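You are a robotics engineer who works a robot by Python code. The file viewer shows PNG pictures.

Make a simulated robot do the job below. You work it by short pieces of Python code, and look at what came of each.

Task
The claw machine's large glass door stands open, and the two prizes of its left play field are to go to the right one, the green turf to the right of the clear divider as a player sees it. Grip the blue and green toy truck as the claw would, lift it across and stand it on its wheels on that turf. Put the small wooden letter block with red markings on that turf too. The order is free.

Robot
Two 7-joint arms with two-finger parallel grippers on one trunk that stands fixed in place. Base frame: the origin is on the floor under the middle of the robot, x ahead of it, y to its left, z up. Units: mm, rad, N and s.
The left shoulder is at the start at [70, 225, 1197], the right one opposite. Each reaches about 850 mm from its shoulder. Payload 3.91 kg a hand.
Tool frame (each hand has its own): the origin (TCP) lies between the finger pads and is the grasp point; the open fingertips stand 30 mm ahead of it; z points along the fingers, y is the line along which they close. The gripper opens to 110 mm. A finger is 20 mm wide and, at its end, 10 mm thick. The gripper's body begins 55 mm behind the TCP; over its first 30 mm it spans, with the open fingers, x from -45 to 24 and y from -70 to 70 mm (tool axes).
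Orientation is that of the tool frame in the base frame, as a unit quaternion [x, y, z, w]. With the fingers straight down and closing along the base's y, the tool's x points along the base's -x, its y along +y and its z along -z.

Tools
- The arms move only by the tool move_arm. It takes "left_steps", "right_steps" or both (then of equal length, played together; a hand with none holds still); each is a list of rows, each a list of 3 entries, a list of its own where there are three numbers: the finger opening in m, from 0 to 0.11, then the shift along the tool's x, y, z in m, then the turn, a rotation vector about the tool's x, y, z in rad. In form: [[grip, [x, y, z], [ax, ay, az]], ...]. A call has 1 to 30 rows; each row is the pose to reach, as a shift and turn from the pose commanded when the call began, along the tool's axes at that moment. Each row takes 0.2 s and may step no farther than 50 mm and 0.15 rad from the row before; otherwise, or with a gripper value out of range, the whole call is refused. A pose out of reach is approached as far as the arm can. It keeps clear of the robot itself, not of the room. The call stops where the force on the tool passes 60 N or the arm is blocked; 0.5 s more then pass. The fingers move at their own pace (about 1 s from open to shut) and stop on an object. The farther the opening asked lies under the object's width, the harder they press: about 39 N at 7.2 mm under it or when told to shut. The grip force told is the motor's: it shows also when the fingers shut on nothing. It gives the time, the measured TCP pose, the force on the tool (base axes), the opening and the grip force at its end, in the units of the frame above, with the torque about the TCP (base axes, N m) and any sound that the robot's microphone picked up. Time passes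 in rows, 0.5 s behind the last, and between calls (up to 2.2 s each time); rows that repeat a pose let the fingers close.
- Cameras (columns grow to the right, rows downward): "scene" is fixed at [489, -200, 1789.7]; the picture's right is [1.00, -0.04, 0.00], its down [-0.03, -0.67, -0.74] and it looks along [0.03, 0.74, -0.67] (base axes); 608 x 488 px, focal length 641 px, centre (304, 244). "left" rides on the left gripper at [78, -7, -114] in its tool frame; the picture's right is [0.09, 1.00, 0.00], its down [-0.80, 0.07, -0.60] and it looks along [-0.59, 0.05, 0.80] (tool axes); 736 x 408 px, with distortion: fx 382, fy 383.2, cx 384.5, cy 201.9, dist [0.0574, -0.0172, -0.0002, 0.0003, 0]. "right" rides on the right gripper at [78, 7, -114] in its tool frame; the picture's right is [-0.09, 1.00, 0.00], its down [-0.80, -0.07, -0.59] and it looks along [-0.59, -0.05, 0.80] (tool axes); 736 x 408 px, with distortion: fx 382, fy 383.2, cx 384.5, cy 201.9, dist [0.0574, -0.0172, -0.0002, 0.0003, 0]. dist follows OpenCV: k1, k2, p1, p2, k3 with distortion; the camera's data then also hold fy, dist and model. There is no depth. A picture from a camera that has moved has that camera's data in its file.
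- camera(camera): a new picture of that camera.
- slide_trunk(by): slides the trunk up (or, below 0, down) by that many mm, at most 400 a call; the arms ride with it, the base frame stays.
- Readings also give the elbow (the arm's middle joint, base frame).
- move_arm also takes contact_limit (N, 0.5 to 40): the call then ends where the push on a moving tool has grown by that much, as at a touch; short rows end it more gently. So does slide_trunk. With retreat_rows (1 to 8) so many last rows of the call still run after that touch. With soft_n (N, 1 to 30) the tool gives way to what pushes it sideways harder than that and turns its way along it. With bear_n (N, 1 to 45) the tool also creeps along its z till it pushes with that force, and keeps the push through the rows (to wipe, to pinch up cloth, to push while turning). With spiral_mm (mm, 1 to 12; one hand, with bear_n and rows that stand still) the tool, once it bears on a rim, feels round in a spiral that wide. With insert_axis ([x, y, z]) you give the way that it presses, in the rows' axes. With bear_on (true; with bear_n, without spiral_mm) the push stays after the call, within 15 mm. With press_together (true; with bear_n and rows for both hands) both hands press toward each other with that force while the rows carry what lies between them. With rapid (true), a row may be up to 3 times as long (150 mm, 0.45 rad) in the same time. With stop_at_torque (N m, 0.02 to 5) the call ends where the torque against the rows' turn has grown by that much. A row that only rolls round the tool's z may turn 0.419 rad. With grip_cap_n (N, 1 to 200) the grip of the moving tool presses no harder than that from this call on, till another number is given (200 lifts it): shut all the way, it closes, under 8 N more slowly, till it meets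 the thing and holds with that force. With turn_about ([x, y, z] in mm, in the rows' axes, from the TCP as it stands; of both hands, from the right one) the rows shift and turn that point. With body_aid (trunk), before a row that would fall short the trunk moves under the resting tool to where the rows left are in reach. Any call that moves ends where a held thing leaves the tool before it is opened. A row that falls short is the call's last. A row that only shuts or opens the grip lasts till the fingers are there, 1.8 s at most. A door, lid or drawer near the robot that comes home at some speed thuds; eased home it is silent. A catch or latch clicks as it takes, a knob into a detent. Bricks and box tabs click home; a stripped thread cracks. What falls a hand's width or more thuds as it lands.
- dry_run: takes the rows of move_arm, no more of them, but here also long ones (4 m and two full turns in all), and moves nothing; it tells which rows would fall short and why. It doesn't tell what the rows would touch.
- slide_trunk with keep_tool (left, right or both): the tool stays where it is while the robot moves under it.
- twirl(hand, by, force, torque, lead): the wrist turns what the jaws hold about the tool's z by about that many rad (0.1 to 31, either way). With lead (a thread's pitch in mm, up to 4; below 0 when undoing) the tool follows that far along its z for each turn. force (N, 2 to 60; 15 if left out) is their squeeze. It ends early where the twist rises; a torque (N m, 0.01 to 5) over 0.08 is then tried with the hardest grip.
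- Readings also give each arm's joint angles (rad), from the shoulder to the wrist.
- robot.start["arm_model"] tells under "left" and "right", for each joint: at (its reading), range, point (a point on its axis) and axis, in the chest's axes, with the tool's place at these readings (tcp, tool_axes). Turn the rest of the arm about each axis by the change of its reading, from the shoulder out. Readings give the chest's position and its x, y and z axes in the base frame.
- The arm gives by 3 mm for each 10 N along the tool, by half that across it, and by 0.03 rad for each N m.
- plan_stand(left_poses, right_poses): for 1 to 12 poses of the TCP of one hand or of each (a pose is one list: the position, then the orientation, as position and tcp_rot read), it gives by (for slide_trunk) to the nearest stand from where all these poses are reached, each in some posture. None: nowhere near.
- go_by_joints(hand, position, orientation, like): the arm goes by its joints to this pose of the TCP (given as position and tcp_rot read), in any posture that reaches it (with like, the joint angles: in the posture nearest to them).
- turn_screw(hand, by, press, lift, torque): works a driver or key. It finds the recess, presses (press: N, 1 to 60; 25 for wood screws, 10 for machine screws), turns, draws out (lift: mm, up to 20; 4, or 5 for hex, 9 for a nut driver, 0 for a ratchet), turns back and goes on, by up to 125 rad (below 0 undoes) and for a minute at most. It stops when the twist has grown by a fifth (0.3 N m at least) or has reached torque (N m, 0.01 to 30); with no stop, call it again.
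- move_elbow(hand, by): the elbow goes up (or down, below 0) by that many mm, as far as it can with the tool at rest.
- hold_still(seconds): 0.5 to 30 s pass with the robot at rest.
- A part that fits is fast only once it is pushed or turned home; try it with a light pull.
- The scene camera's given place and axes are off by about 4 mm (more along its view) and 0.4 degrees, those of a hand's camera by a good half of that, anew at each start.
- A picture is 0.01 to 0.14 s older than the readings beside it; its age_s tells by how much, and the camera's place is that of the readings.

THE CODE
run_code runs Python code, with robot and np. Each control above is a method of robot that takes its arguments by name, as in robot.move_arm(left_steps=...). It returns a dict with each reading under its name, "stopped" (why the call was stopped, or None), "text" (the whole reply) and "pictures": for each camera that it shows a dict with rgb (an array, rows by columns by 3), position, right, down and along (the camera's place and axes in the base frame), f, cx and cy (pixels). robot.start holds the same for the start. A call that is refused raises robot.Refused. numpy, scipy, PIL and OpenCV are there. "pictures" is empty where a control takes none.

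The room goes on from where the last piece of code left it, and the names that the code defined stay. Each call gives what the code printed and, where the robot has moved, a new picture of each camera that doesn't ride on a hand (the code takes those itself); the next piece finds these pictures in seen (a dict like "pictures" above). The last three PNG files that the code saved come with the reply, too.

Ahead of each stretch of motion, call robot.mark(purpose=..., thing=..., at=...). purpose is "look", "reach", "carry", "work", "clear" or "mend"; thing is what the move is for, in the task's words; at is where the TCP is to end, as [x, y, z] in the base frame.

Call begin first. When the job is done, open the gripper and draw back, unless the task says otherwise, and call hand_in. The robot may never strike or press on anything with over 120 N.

Request:
begin()

```text
The code runs in /workdir/runs/start0.
time: 0.0
left_position: [159.8, 491.9, 1130.9]
left_tcp_rot: [0.0, 1.0, -0.001, -0.001]
left_contact_force: [-0.1, -0.2, 0.2]
left_moment: [0.06, 0.04, 0.02]
left_width: 110.0
left_grip_force: 0.1
left_joint angles: [2.562, -0.175, 1.368, 2.278, 0.979, 0.909, 2.203]
left_elbow: [230.2, 190.4, 1450.2]
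right_position: [376.5, 9.2, 1213.0]
right_tcp_rot: [-0.001, 1.0, 0.0, 0.0]
right_contact_force: [-0.6, 0.1, -0.3]
right_moment: [-0.01, -0.01, -0.02]
right_width: 110.0
right_grip_force: 0.1
right_joint angles: [2.574, 0.183, -1.798, 1.677, -1.461, 0.972, 3.002]
right_elbow: [235.5, -259.4, 1446.3]
trunk travel left (down, up): [-692.0, 248.0]
chest position: [3.3, 1.1, 1196.7]
chest axes: [[1.0, 0.0, -0.0027], [0.0, 1.0, -0.0012], [0.0027, 0.0012, 1.0]]
at 0 s; pictures: scene
```

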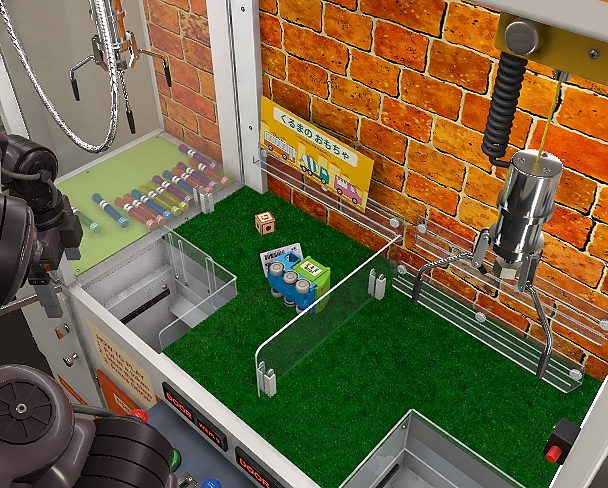

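```python
from PIL import Image
import json
print(robot.start.keys())
for k,v in robot.start.items():
    if k not in ('pictures',): print(k, v)
pics={}
for c in ['scene','left','right']:
    r=robot.camera(camera=c)
    p=r['pictures'][c]; pics[c]=p
    print(c,{k:v for k,v in p.items() if k!='rgb'})
    im=Image.fromarray(p['rgb'])
    im.resize((im.width*2,im.height*2),Image.LANCZOS).save(c+'.png')
```

```text
dict_keys(['stopped', 'text', 'time', 'left_position', 'left_tcp_rot', 'left_contact_force', 'left_moment', 'left_width', 'left_grip_force', 'left_joint angles', 'left_elbow', 'right_position', 'right_tcp_rot', 'right_contact_force', 'right_moment', 'right_width', 'right_grip_force', 'right_joint angles', 'right_elbow', 'trunk travel left (down, up)', 'chest position', 'chest axes', 'pictures', 'arm_model'])
stopped None
text time: 0.0
left_position: [159.8, 491.9, 1130.9]
left_tcp_rot: [0.0, 1.0, -0.001, -0.001]
left_contact_force: [-0.1, -0.2, 0.2]
left_moment: [0.06, 0.04, 0.02]
left_width: 110.0
left_grip_force: 0.1
left_joint angles: [2.562, -0.175, 1.368, 2.278, 0.979, 0.909, 2.203]
left_elbow: [230.2, 190.4, 1450.2]
right_position: [376.5, 9.2, 1213.0]
right_tcp_rot: [-0.001, 1.0, 0.0, 0.0]
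right_contact_force: [-0.6, 0.1, -0.3]
right_moment: [-0.01, -0.01, -0.02]
right_width: 110.0
right_grip_force: 0.1
right_joint angles: [2.574, 0.183, -1.798, 1.677, -1.461, 0.972, 3.002]
right_elbow: [235.5, -259.4, 1446.3]
trunk travel left (down, up): [-692.0, 248.0]
chest position: [3.3, 1.1, 1196.7]
chest axes: [[1.0, 0.0, -0.0027], [0.0, 1.0, -0.0012], [0.0027, 0.0012, 1.0]]
time 0.0
left_position [159.8, 491.9, 1130.9]
left_tcp_rot [0.0, 1.0, -0.001, -0.001]
left_contact_force [-0.1, -0.2, 0.2]
left_moment [0.06, 0.04, 0.02]
left_width 110.0
left_grip_force 0.1
left_joint angles [2.562, -0.175, 1.368, 2.278, 0.979, 0.909, 2.203]
left_elbow [230.2, 190.4, 1450.2]
right_position [376.5, 9.2, 1213.0]
right_tcp_rot [-0.001, 1.0, 0.0, 0.0]
right_contact_force [-0.6, 0.1, -0.3]
right_moment [-0.01, -0.01, -0.02]
right_width 110.0
right_grip_force 0.1
right_joint angles [2.574, 0.183, -1.798, 1.677, -1.461, 0.972, 3.002]
right_elbow [235.5, -259.4, 1446.3]
trunk travel left (down, up) [-692.0, 248.0]
chest position [3.3, 1.1, 1196.7]
chest axes [[1.0, 0.0, -0.0027], [0.0, 1.0, -0.0012], [0.0027, 0.0012, 1.0]]
arm_model {'left': {'at': [2.56145, -0.17383, 1.36764, 2.27783, 0.97843, 0.90984, 2.20295], 'range': [[-1.15192, 2.96706], [-0.40143, 2.56563], [-2.56563, 2.56563], [0.03491, 2.51327], [-1.46608, 1.46608], [-2.00713, 2.00713], [-3.00197, 3.00197]], 'point': [[66.7, 153.5, 0.6], [66.7, 223.5, 0.7], [115.1, 207.8, 74.9], [226.5, 190.6, 253.2], [117.6, 441.7, 171.2], [152.7, 489.5, 125.4], [153.0, 489.6, 70.4]], 'axis': [[0.0, -1.0, -0.0012], [-0.8379, -0.0007, 0.5458], [-0.5376, 0.174, -0.825], [-0.8397, -0.1993, 0.5051], [-0.3591, -0.4941, -0.7918], [-0.8068, 0.5909, -0.0028], [-0.0046, -0.0015, 1.0]], 'slides': [False, False, False, False, False, False, False], 'tcp':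 [153.6, 489.8, -64.6], 'tool_axes': [[-1.0, 0.0, -0.0046], [0.0, 1.0, 0.0015], [0.0046, 0.0015, -1.0]]}, 'right': {'at': [2.57506, 0.18274, -1.79821, 1.67639, -1.46067, 0.97302, 3.00249], 'range': [[-1.15192, 2.96706], [-0.40143, 2.56563], [-2.56563, 2.56563], [0.03491, 2.51327], [-1.46608, 1.46608], [-2.00713, 2.00713], [-3.00197, 3.00197]], 'point': [[66.7, -156.5, 0.2], [66.7, -226.5, 0.1], [114.0, -242.9, 74.9], [230.1, -262.2, 250.0], [306.2, 13.2, 250.2], [367.8, 4.7, 208.3], [368.1, 4.9, 153.3]], 'axis': [[0.0, -1.0, -0.0012], [0.8452, 0.0007, -0.5344], [0.5255, -0.1828, 0.8309], [-0.8015, 0.221, 0.5556], [0.5527, -0.0808, 0.8295], [0.1388, 0.9903, 0.004], [0.0057, 0.0033, -1.0]], 'slides': [False, False, False, False, False, False, False], 'tcp': [368.9, 5.4, 18.3], 'tool_axes': [[-1.0, 0.0001, -0.0057], [0.0001, 1.0, 0.0033], [0.0057, 0.0033, -1.0]]}}
scene {'position': array([ 489. , -200. , 1789.7]), 'right': array([ 0.9991, -0.0433,  0.    ]), 'down': array([-0.0291, -0.6703, -0.7416]), 'along': array([ 0.0321,  0.7409, -0.6709]), 'f': 641.4, 'cx': 304.0, 'cy': 244.0, 'age_s': 0.086}
left {'position': array([  81.5,  486.8, 1244.1]), 'right': array([-8.750e-02,  9.961e-01,  1.000e-04]), 'down': array([0.8013, 0.0703, 0.5941]), 'along': array([ 0.5917,  0.0521, -0.8044]), 'f': 382.0, 'cx': 384.5, 'cy': 201.9, 'fy': 383.2, 'dist': array([ 0.0574, -0.0172, -0.0002,  0.0003,  0.    ]), 'model': 'radial', 'age_s': 0.054}
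right {'position': array([ 298.8,   16.4, 1326.1]), 'right': array([8.96e-02, 9.96e-01, 8.00e-04]), 'down': array([ 0.8005, -0.0725,  0.595 ]), 'along': array([ 0.5926, -0.0527, -0.8037]), 'f': 382.0, 'cx': 384.5, 'cy': 201.9, 'fy': 383.2, 'dist': array([ 0.0574, -0.0172, -0.0002,  0.0003,  0.    ]), 'model': 'radial', 'age_s': 0.054}
at 0 s; pictures: scene.png, left.png, right.png
```

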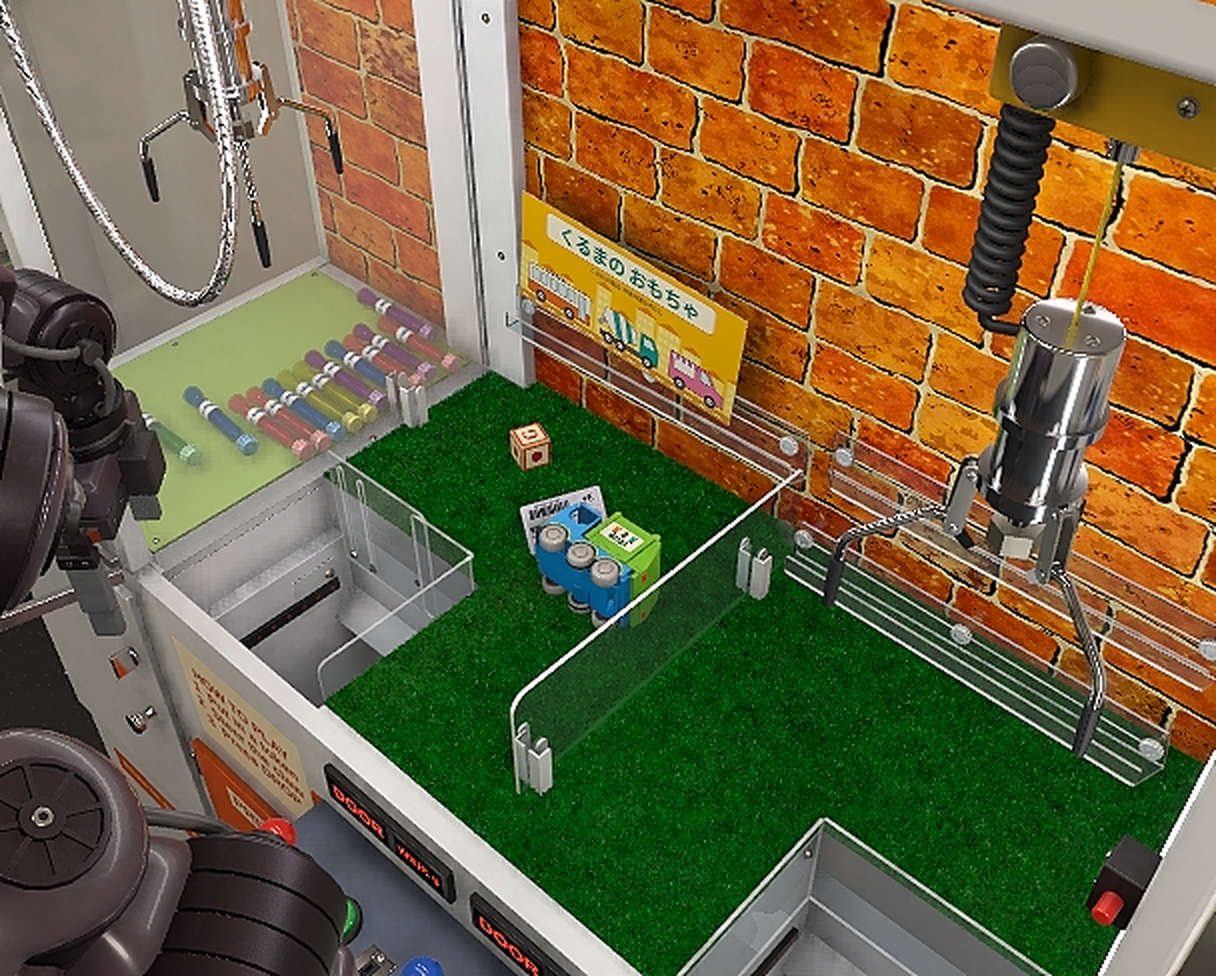

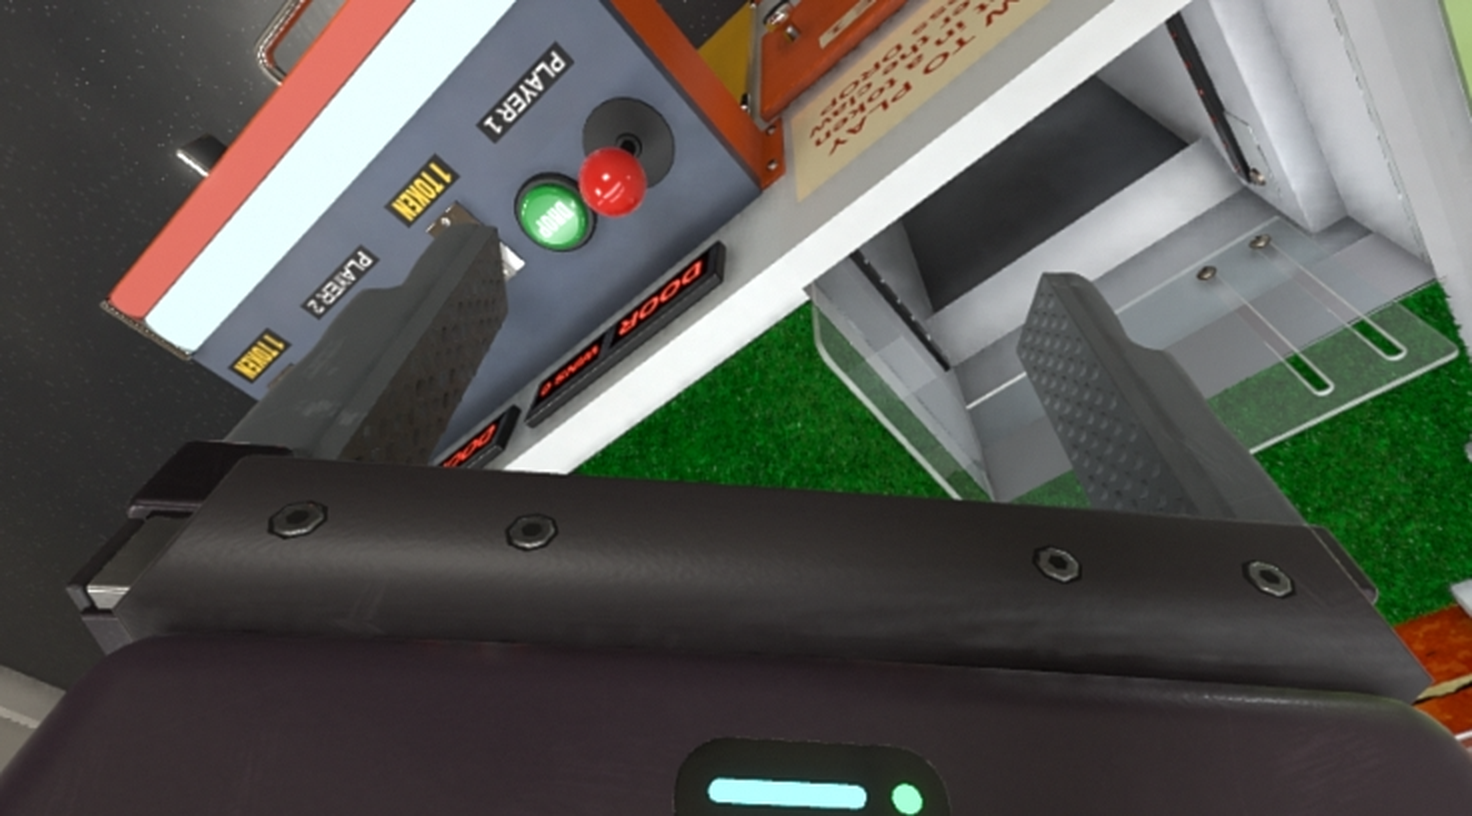

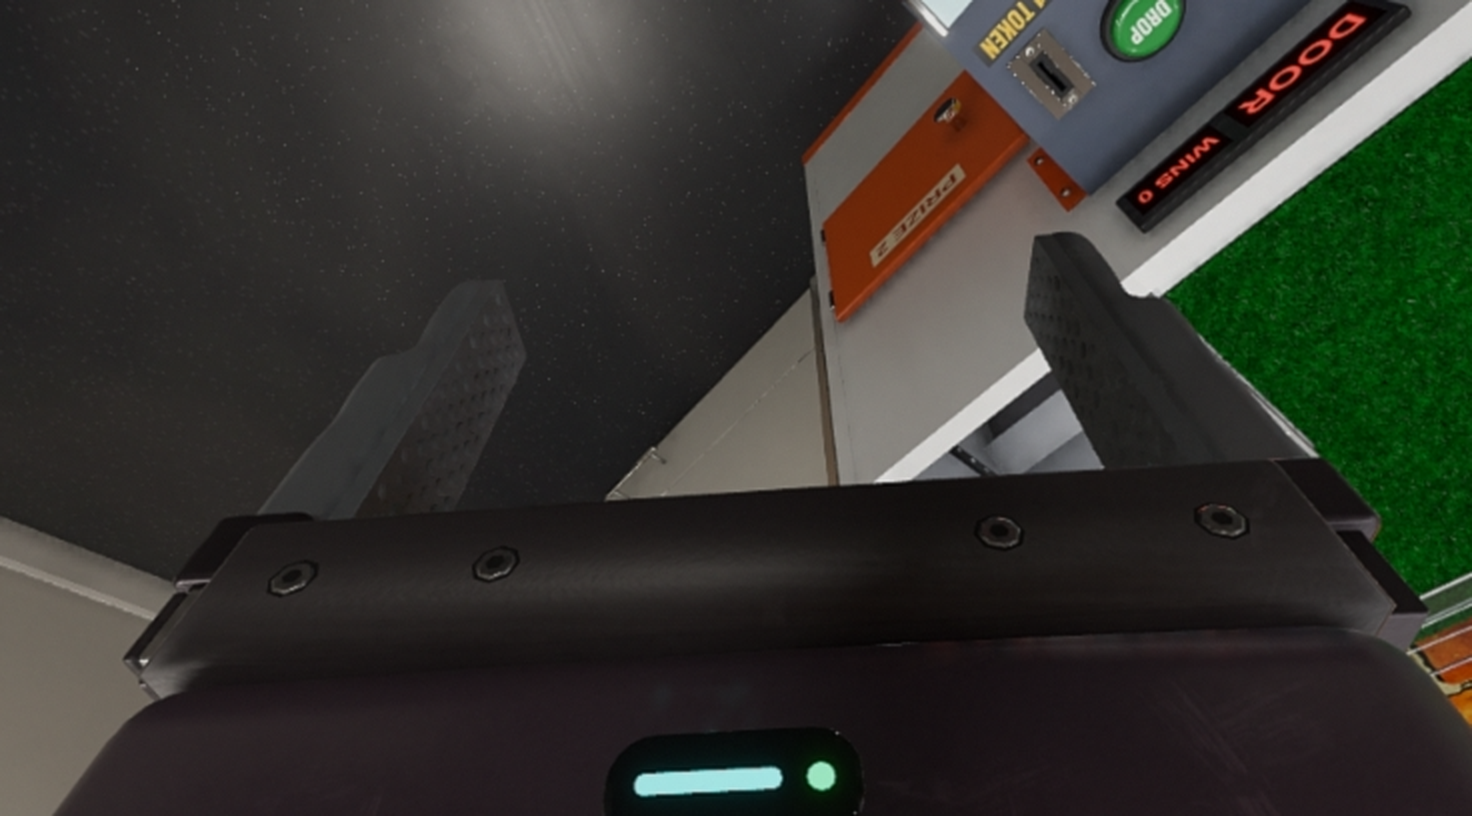

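```python
import cv2
ims=[robot.camera(camera='scene')['pictures']['scene']['rgb'].astype(float) for i in range(8)]
S=np.mean(ims,0).astype(np.uint8)
def crop(img,x0,y0,x1,y1,s,name,grid=10):
    c=cv2.resize(img[y0:y1,x0:x1],None,fx=s,fy=s,interpolation=cv2.INTER_CUBIC).copy()
    if grid:
        for x in range((x0//grid+1)*grid,x1,grid):
            X=int((x-x0+0.5)*s); cv2.line(c,(X,0),(X,8),(255,255,0),1); cv2.putText(c,str(x),(X-12,20),0,0.4,(255,255,0),1)
        for y in range((y0//grid+1)*grid,y1,grid):
            Y=int((y-y0+0.5)*s); cv2.line(c,(0,Y),(8,Y),(255,255,0),1); cv2.putText(c,str(y),(10,Y+4),0,0.4,(255,255,0),1)
    Image.fromarray(c).save(name)
crop(S,240,200,350,330,9,'a.png')
crop(S,0,0,608,488,2,'b.png',grid=50)
```

```text
at 0 s; pictures: a.png, b.png
```

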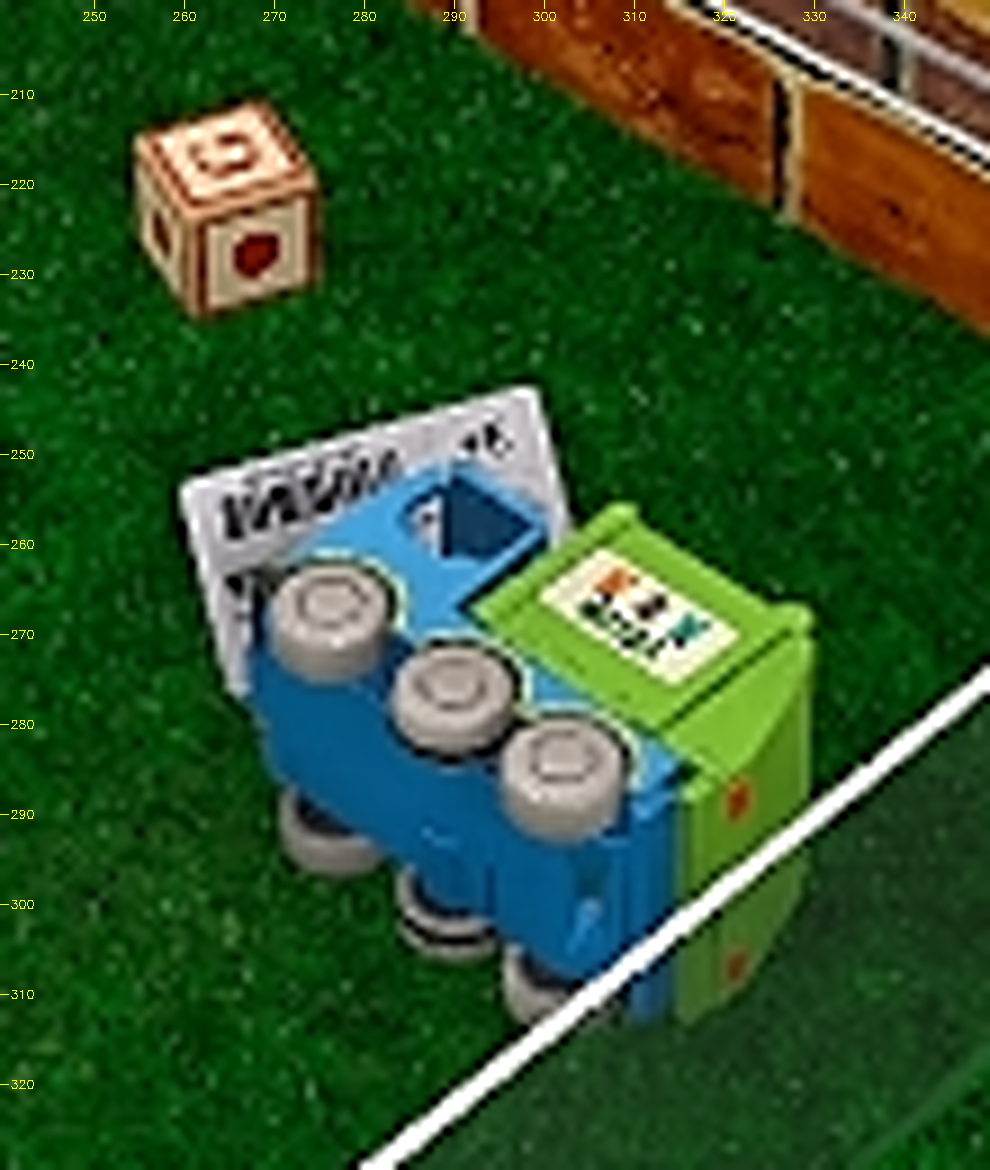

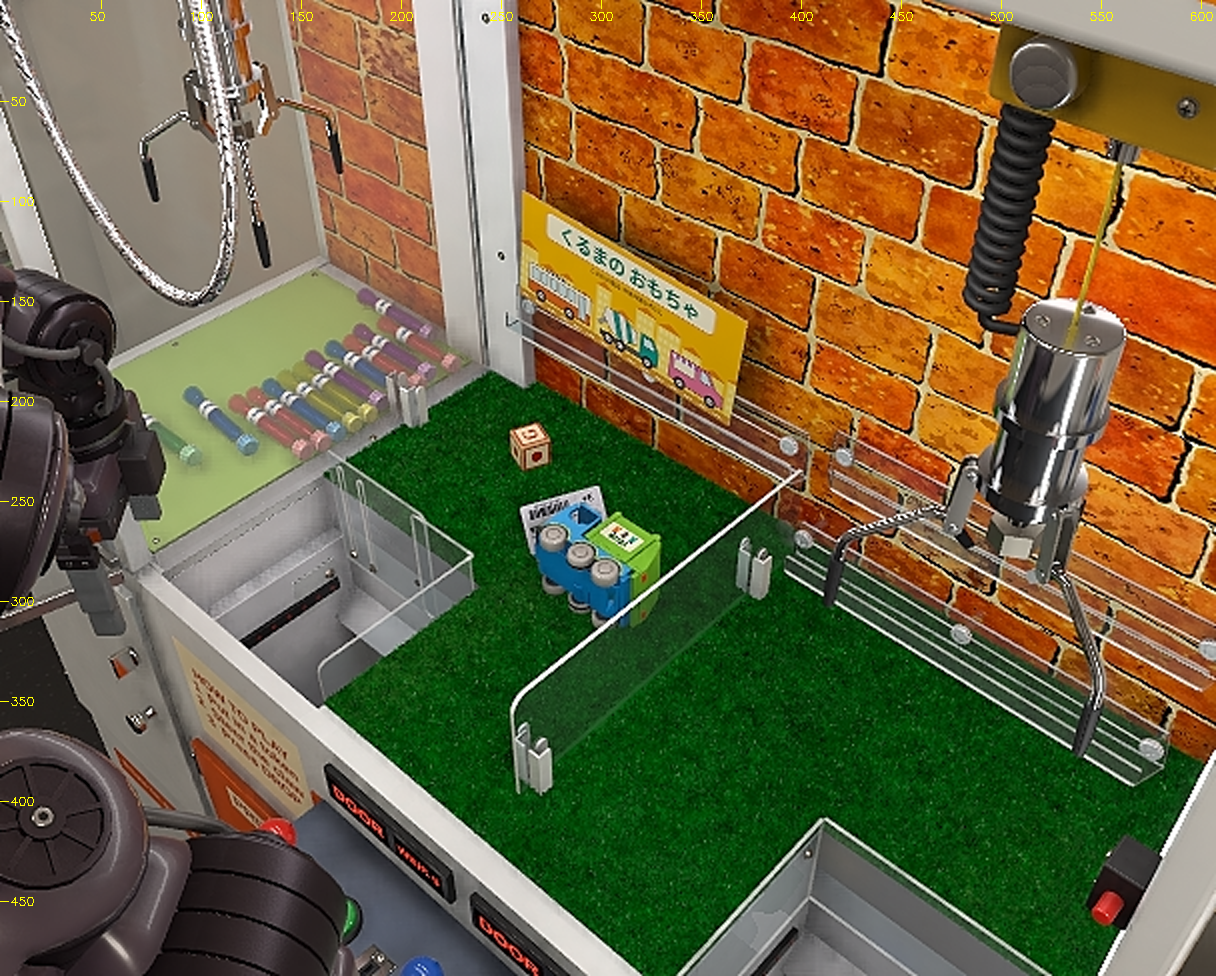

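```python
from scipy.spatial.transform import Rotation as R
def ray(p,u,v):
    fx=p['f']; fy=p.get('fy',fx)
    if 'dist' in p:
        K=np.array([[fx,0,p['cx']],[0,fy,p['cy']],[0,0,1.]])
        x,y=cv2.undistortPoints(np.array([[[u,v]]],float),K,np.array(p['dist']))[0,0]
    else: x,y=(u-p['cx'])/fx,(v-p['cy'])/fy
    d=x*np.array(p['right'])+y*np.array(p['down'])+np.array(p['along'])
    return np.array(p['position'],float),d/np.linalg.norm(d)
def onz(p,u,v,z):
    o,d=ray(p,u,v); return o+d*(z-o[2])/d[2]
def tri(*obs):
    A=np.zeros((3,3));b=np.zeros(3);rs=[]
    for p,u,v in obs:
        o,d=ray(p,u,v);M=np.eye(3)-np.outer(d,d);A+=M;b+=M@o;rs.append((o,M))
    X=np.linalg.solve(A,b)
    return X.round(1),[round(float(np.linalg.norm(M@(X-o))),1) for o,M in rs]
def proj(p,X):
    X=np.atleast_2d(X)-np.array(p['position'])
    x=X@p['right'];y=X@p['down'];z=X@p['along'];x=x/z;y=y/z
    if 'dist' in p:
        k1,k2,p1,p2,k3=p['dist'];r2=x*x+y*y;f=1+k1*r2+k2*r2*r2+k3*r2**3
        x,y=x*f+2*p1*x*y+p2*(r2+2*x*x),y*f+p1*(r2+2*y*y)+2*p2*x*y
    return np.stack([x*p['f']+p['cx'],y*p.get('fy',p['f'])+p['cy']],1)
ps,pl,pr=pics['scene'],pics['left'],pics['right']
crop(S,130,200,270,420,5,'a.png')
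crop(pl['rgb'],380,60,736,280,4,'b.png',grid=20)
crop(S,130,360,440,488,4,'c.png',grid=20)
print(tri((ps,139.5,415),(pl,306,90.5)))
```

```text
(array([236.4, 418.8, 849.6]), [2.3, 2.3])
at 0 s; pictures: a.png, b.png, c.png
```

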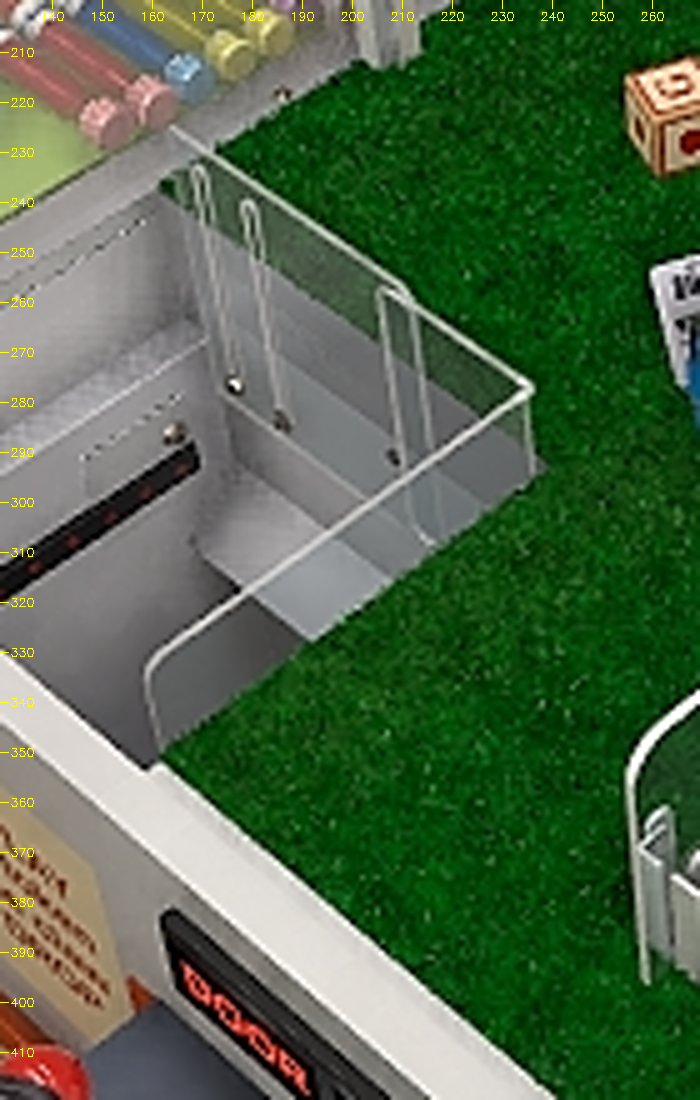

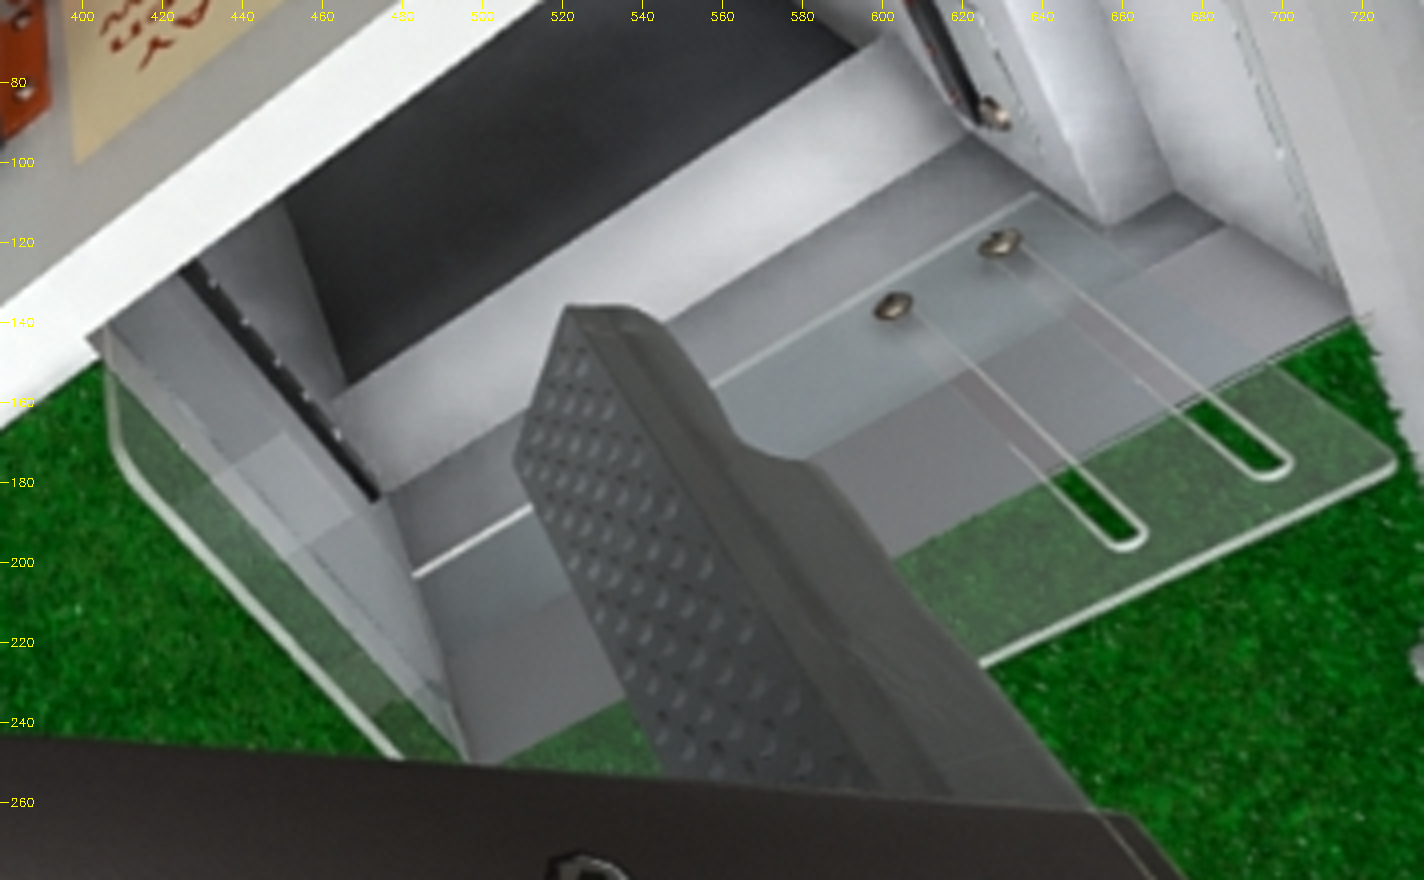

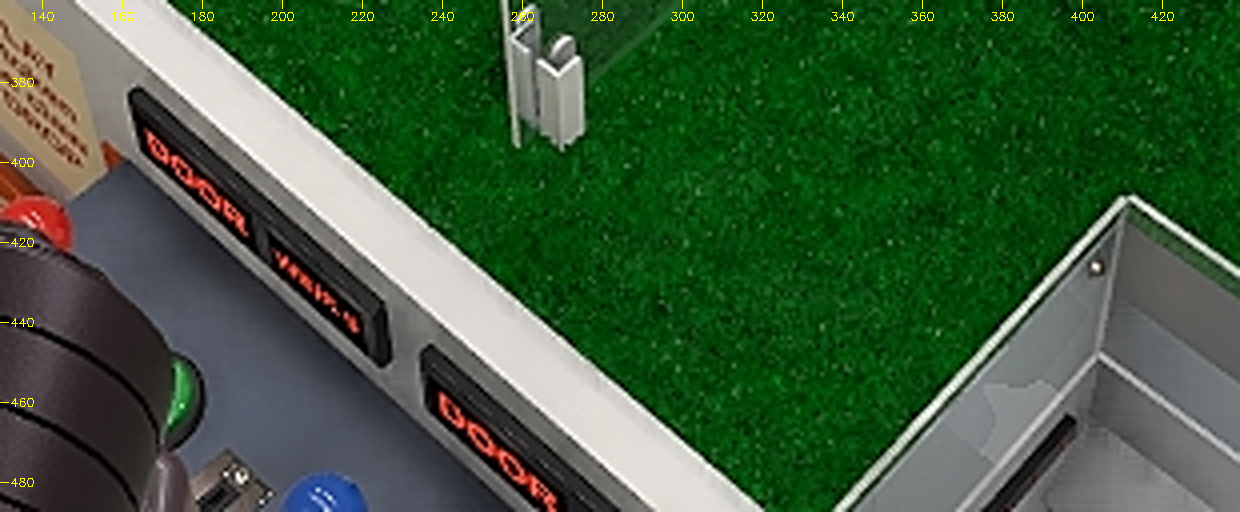

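```python
print('screw1',tri((ps,176.5,276.5),(pl,629,120.5)))
print('screw2',tri((ps,186,284),(pl,602.5,136)))
print('guard top left',tri((ps,163.7,225),(pl,728,175)))
print('turf corner back left',tri((ps,161,238),(pl,717,138.5)))
print('turf corner back right',tri((ps,239,293),(pl,498,252)))
print('turf corner front',tri((ps,161,351),(pl,404,148)))
print('slot',tri((ps,179,239.5),(pl,663,196)))
print('display corner',tri((ps,162.5,382),(pl,362,137)))
```

```text
screw1 (array([255.8, 797.6, 804.6]), [2.0, 2.0])
screw2 (array([278.4, 775.6, 803.5]), [2.4, 2.4])
guard top left (array([246. , 811.1, 940.9]), [2.4, 2.4])
turf corner back left (array([232. , 825.4, 893.9]), [2.9, 2.9])
turf corner back right (array([401.7, 655.7, 895. ]), [1.7, 1.7])
turf corner front (array([268.8, 522.8, 892. ]), [1.2, 1.2])
slot (array([279.4, 776.2, 930.9]), [2.3, 2.3])
display corner (array([273.4, 477.7, 864.1]), [2.2, 2.2])
at 0 s; pictures: none, as the robot has not moved
```

```python
ZT=894
U=np.array([1,-1,0])/2**.5; V=np.array([1,1,0])/2**.5; Z=np.array([0,0,1.])
def m(X): X=np.asarray(X); return np.array([X@U,X@V,X[2]]).round(1)
def b(u,v,z): return U*u+V*v+Z*z
def onplane(p,u,v,n,c):
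    o,d=ray(p,u,v); return o+d*(c-o@n)/(d@n)
pts={'div front bottom':(258.5,396),'div holder back bottom':(379,299),'wall bottom a':(270,193),'wall bottom b':(348,236),'wall bottom c':(600,378),
'sill in a':(162,352),'sill in b':(322,487),'rchute corner':(411,415),'block bottom front':(262,235),'block bottom right':(275,231.5),'block bottom left':(256,226),
'card a':(259.5,253),'card b':(299,242.3),'card c':(265.5,276.5),'truck rear bottom':(315,313.5),'lchute corner':(239,293),'lchute bl':(161,238),'back left':(243,186)}
for k,(u,v) in pts.items():
    X=onz(ps,u,v,ZT);print(k,X.round(1),m(X))
print('shoulders',m([70,225,1197]),m([70,-225,1197]))
print('hands',m([159.8, 491.9, 1130.9]),m([376.5, 9.2, 1213.0]))
print('cam',m(ps['position']))
crop(S,380,0,608,400,3,'a.png',grid=20)
crop(S,0,0,260,330,4,'b.png',grid=20)
crop(S,240,210,440,410,5,'c.png',grid=20)
```

```text
div front bottom [440.7 419.  894. ] [ 15.3 607.9 894. ]
div holder back bottom [667.6 627.2 894. ] [ 28.5 915.6 894. ]
wall bottom a [461.9 965.8 894. ] [-356.4 1009.5  894. ]
wall bottom b [625.7 810.3 894. ] [-130.5 1015.4  894. ]
wall bottom c [1017.3  430.   894. ] [ 415.3 1023.4  894. ]
sill in a [270.6 517.7 894. ] [-174.7  557.4  894. ]
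sill in b [535.2 257.1 894. ] [196.7 560.2 894. ]
rchute corner [686.  372.3 894. ] [221.8 748.3 894. ]
block bottom front [444.4 821.3 894. ] [-266.6  895.   894. ]
block bottom right [471.9 831.4 894. ] [-254.2  921.6  894. ]
block bottom left [431.3 851.2 894. ] [-296.9  906.9  894. ]
card a [439.5 765.6 894. ] [-230.6  852.2  894. ]
card b [521.7 794.9 894. ] [-193.2  930.9  894. ]
card c [451.9 697.  894. ] [-173.3  812.4  894. ]
truck rear bottom [543.9 595.9 894. ] [-36.7 806.  894. ]
lchute corner [401.1 654.5 894. ] [-179.2  746.4  894. ]
lchute bl [232.2 821.  894. ] [-416.3  744.7  894. ]
back left [399.6 995.  894. ] [-421.   986.1  894. ]
shoulders [-109.6  208.6 1197. ] [ 208.6 -109.6 1197. ]
hands [-234.8  460.8 1130.9] [ 259.7  272.7 1213. ]
cam [ 487.2  204.4 1789.7]
at 0 s; pictures: a.png, b.png, c.png
```

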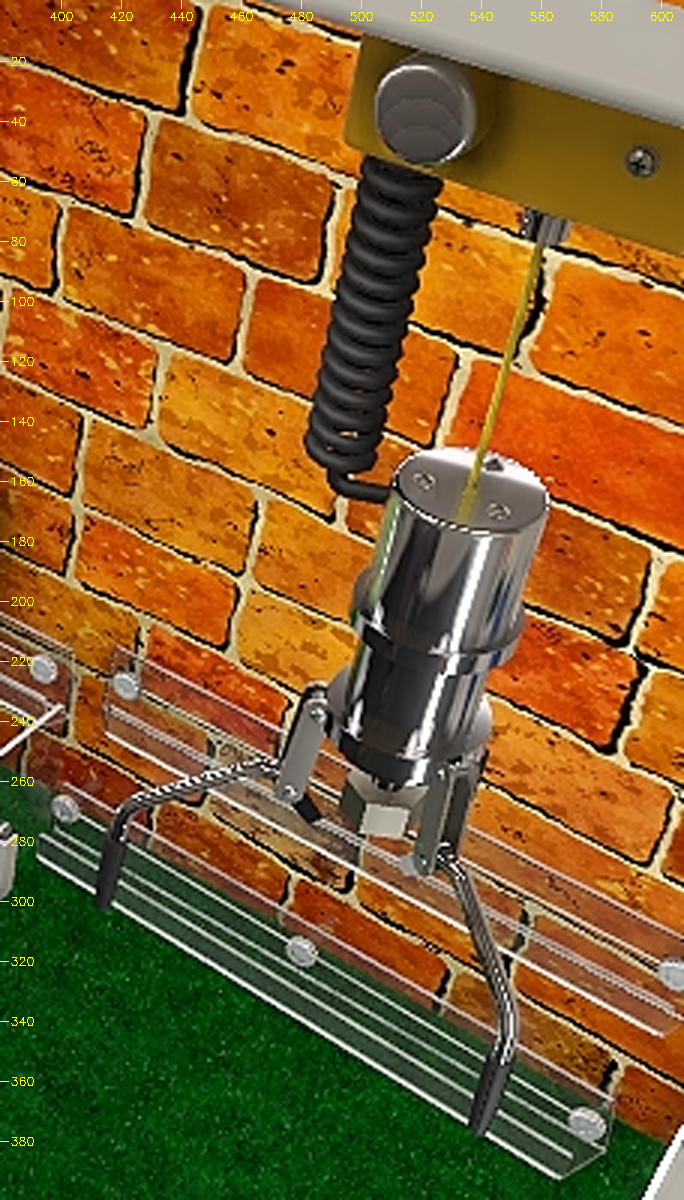

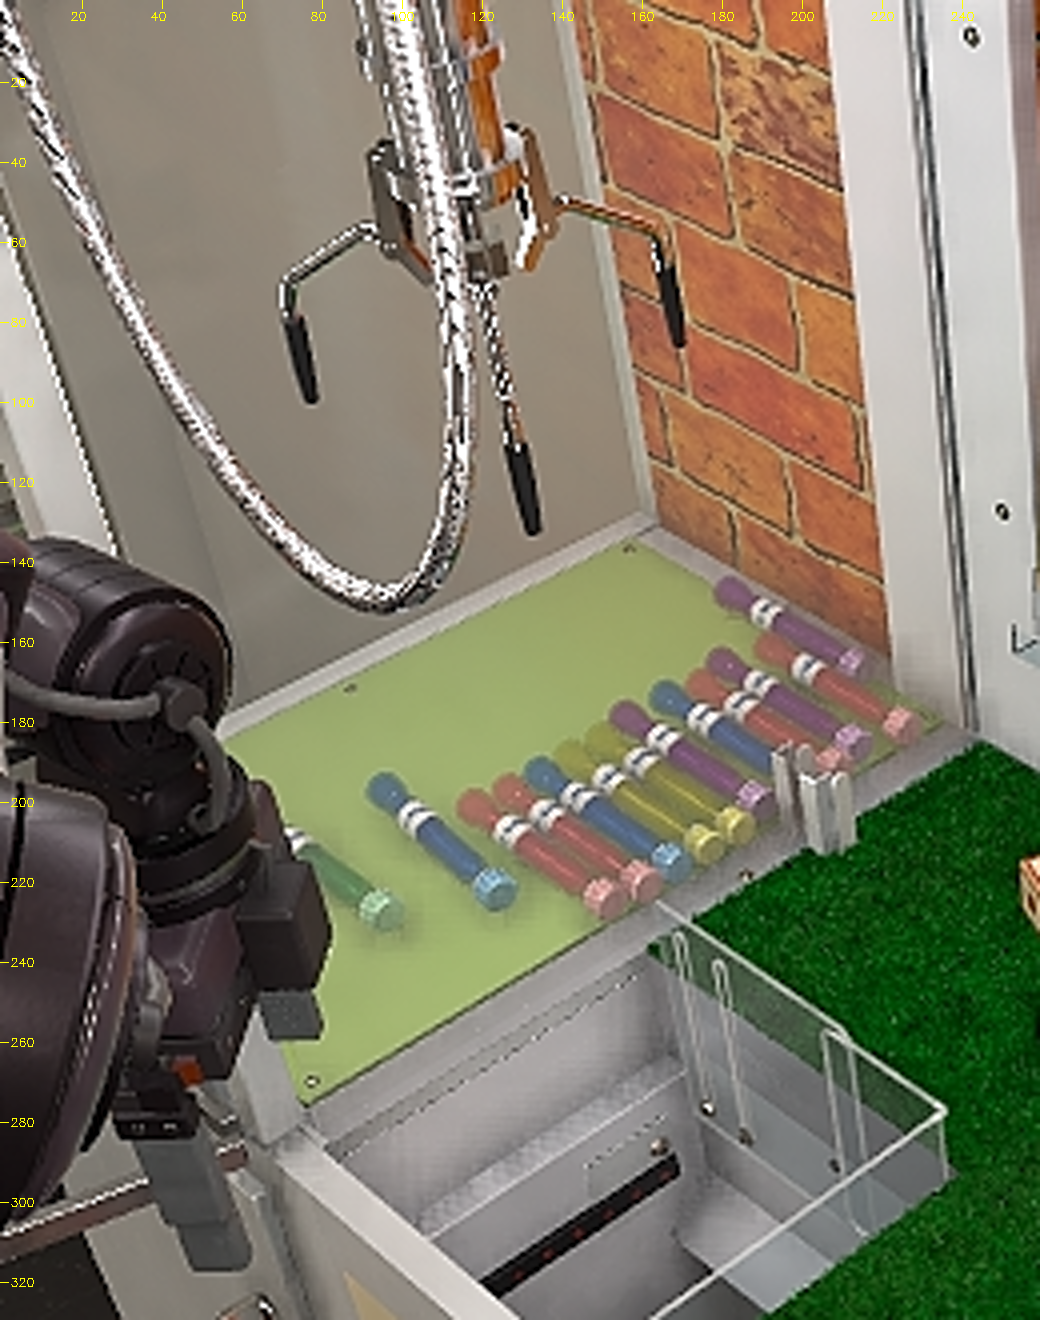

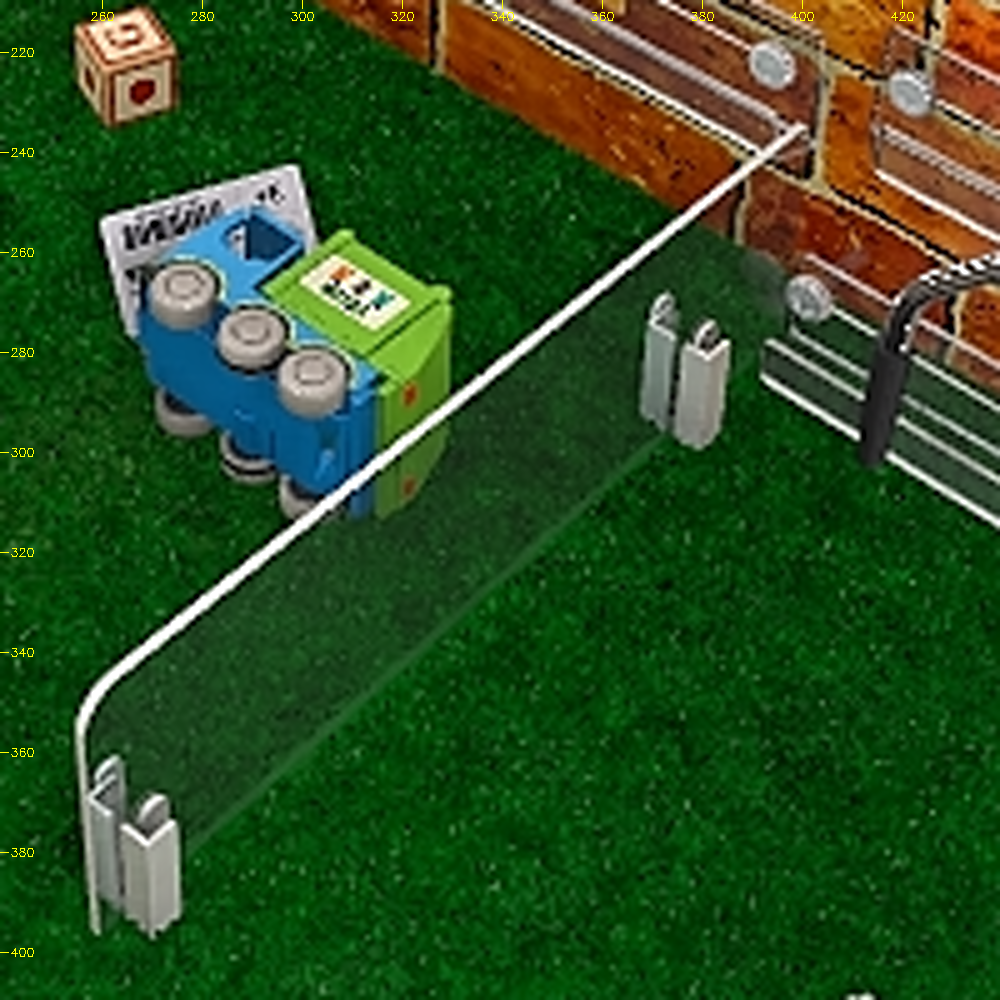

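```python
for k,(u,v) in {'div top back':(399.5,235.5),'div top mid':(330,288),'div top front':(262,345)}.items():
    print(k,m(onplane(ps,u,v,U,13)))
for vv in (620,650,700,750):
  print('v',vv)
  for k,(u,v) in {'rclaw top':(536,163),'rclaw nut':(507,272),'rclaw tipL':(414,302),'rclaw tipR':(539,377),'r gantry':(560,75),'lclaw nut':(120,66),'lclaw tipL':(77,100),'lclaw tipM':(133,133),'lclaw tipR':(169,86),'cable bottom':(95,152),'cable top':(0,10),'top frame':(560,30)}.items():
    print('  ',k,m(onplane(ps,u,v,V,vv)))
# truck: wheels top vs bottom
for z in (955,960,965,970,975):
    print(z,[m(onz(ps,u,v,z)) for u,v in [(276.3,266.3),(289.8,275.3),(302,283.5)]])
print([m(onz(ps,u,v,ZT+1)) for u,v in [(277.3,291.5),(290.3,301),(302,309)]])
z=965
for k,(u,v) in {'cab top front':(290,250.5),'cab top rear':(300.5,257.5),'cab bottom front':(270,263),'box top front':(309,255.5),'box top rear':(329,267),'box rear low':(321,285),'rear bottom':(314.5,288),'box bottom front':(291.5,267),'chassis rear':(310,290)}.items(): print(k,m(onz(ps,u,v,z)))
for z in (920,924,926):
  print([m(onz(ps,u,v,z)) for u,v in [(254.5,214.5),(268.5,210.5),(275,218.5),(261,223)]])
```

```text
div top back [  13.   984.4 1001. ]
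div top mid [  13.   786.1 1012.2]
div top front [  13.   625.4 1008.4]
v 620
   rclaw top [ 345.1  620.  1508.6]
   rclaw nut [ 347.6  620.  1394.1]
   rclaw tipL [ 262.6  620.  1293.2]
   rclaw tipR [ 404.8  620.  1294.1]
   r gantry [ 343.9  620.  1580.9]
   lclaw nut [-224.1  620.  1395.1]
   lclaw tipL [-370.9  620.  1288.7]
   lclaw tipM [-226.6  620.  1290.8]
   lclaw tipR [-119.5  620.  1404. ]
   cable bottom [-356.4  620.  1199.1]
   cable top [-551.1  620.  1380.5]
   top frame [ 335.4  620.  1610.3]
v 650
   rclaw top [ 334.8  650.  1488.3]
   rclaw nut [ 337.6  650.  1365.5]
   rclaw tipL [ 246.4  650.  1257.4]
   rclaw tipR [ 398.8  650.  1258.4]
   r gantry [ 333.5  650.  1565.9]
   lclaw nut [-275.4  650.  1366.7]
   lclaw tipL [-432.8  650.  1252.5]
   lclaw tipM [-278.1  650.  1254.8]
   lclaw tipR [-163.3  650.  1376.2]
   cable bottom [-417.3  650.  1156.5]
   cable top [-626.1  650.  1351. ]
   top frame [ 324.5  650.  1597.4]
v 700
   rclaw top [ 317.7  700.  1454.5]
   rclaw nut [ 320.8  700.  1318. ]
   rclaw tipL [ 219.4  700.  1197.6]
   rclaw tipR [ 388.9  700.  1198.7]
   r gantry [ 316.3  700.  1540.7]
   lclaw nut [-361.   700.  1319.2]
   lclaw tipL [-536.1  700.  1192.2]
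   lclaw tipM [-363.9  700.  1194.7]
   lclaw tipR [-236.3  700.  1329.8]
   cable bottom [-518.8  700.  1085.4]
   cable top [-751.   700.  1301.8]
   top frame [ 306.2  700.  1575.8]
v 750
   rclaw top [ 300.6  750.  1420.7]
   rclaw nut [ 304.   750.  1270.4]
   rclaw tipL [ 192.4  750.  1137.9]
   rclaw tipR [ 379.   750.  1139.1]
   r gantry [ 299.   750.  1515.6]
   lclaw nut [-446.6  750.  1271.7]
   lclaw tipL [-639.3  750.  1131.9]
   lclaw tipM [-449.8  750.  1134.7]
   lclaw tipR [-309.3  750.  1283.4]
   cable bottom [-620.3  750.  1014.4]
   cable top [-875.9  750.  1252.6]
   top frame [ 288.   750.  1554.2]
955 [array([-132.5,  803.7,  955. ]), array([-97.6, 803.4, 955. ]), array([-66.8, 803.1, 955. ])]
960 [array([-128.8,  800.1,  960. ]), array([-94.1, 799.9, 960. ]), array([-63.5, 799.5, 960. ])]
965 [array([-125.1,  796.5,  965. ]), array([-90.6, 796.3, 965. ]), array([-60.1, 795.9, 965. ])]
970 [array([-121.4,  792.9,  970. ]), array([-87.1, 792.7, 970. ]), array([-56.8, 792.4, 970. ])]
975 [array([-117.7,  789.3,  975. ]), array([-83.6, 789.1, 975. ]), array([-53.5, 788.8, 975. ])]
[array([-127. ,  798.3,  895. ]), array([-91.6, 797.2, 895. ]), array([-61.5, 797.2, 895. ])]
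cab top front [-136.   844.8  965. ]
cab top rear [-108.3  844.   965. ]
cab bottom front [-139.9  794.9  965. ]
box top front [-100.2  858.9  965. ]
box top rear [-52.2 860.8 965. ]
box rear low [-32.5 816.2 965. ]
rear bottom [-36.1 802.8 965. ]
box bottom front [-103.2  814.1  965. ]
chassis rear [-38.8 793.7 965. ]
[array([-303.5,  910.7,  920. ]), array([-291. ,  940.4,  920. ]), array([-262. ,  930.7,  920. ]), array([-273.3,  900.4,  920. ])]
[array([-299.8,  907.4,  924. ]), array([-287.4,  937. ,  924. ]), array([-258.6,  927.4,  924. ]), array([-269.8,  897.2,  924. ])]
[array([-298. ,  905.8,  926. ]), array([-285.7,  935.3,  926. ]), array([-256.8,  925.7,  926. ]), array([-268.1,  895.6,  926. ])]
at 0 s; pictures: none, as the robot has not moved
```

```python
P0=np.array(robot.start['left_position']);R0=R.from_quat(robot.start['left_tcp_rot']).as_matrix()
g=(255*(S/255.)**0.6).astype(np.uint8)
x0,y0,x1,y1,s=0,120,120,330,6
c=cv2.resize(g[y0:y1,x0:x1],None,fx=s,fy=s,interpolation=cv2.INTER_CUBIC).copy()
def dot(c,uv,col,t=''):
    q=(int((uv[0]-x0+.5)*s),int((uv[1]-y0+.5)*s));cv2.circle(c,q,3,col,-1);cv2.putText(c,t,(q[0]+4,q[1]),0,0.4,col,1)
for z in (30,0,-55,-85,-114,-135,-190):
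    dot(c,proj(ps,P0+R0@[0,0,z])[0],(0,255,0),str(z))
    for x in (-45,-70):
        dot(c,proj(ps,P0+R0@[x,0,z])[0],(255,255,0))
for y in (-55,55):
    for x in (-10,10): dot(c,proj(ps,P0+R0@[x,y,30])[0],(255,0,0))
Image.fromarray(c).save('a.png')
crop(g,0,340,200,488,5,'b.png',grid=20)
r=robot.dry_run(left_steps=[[0.11,[0,-0.05,0],[0,0,0]]]);print(r)
```

```text
{'stopped': None, 'text': 'every row is in reach', 'every row is in reach': '', 'pictures': {}}
at 0 s; pictures: scene, a.png, b.png
```

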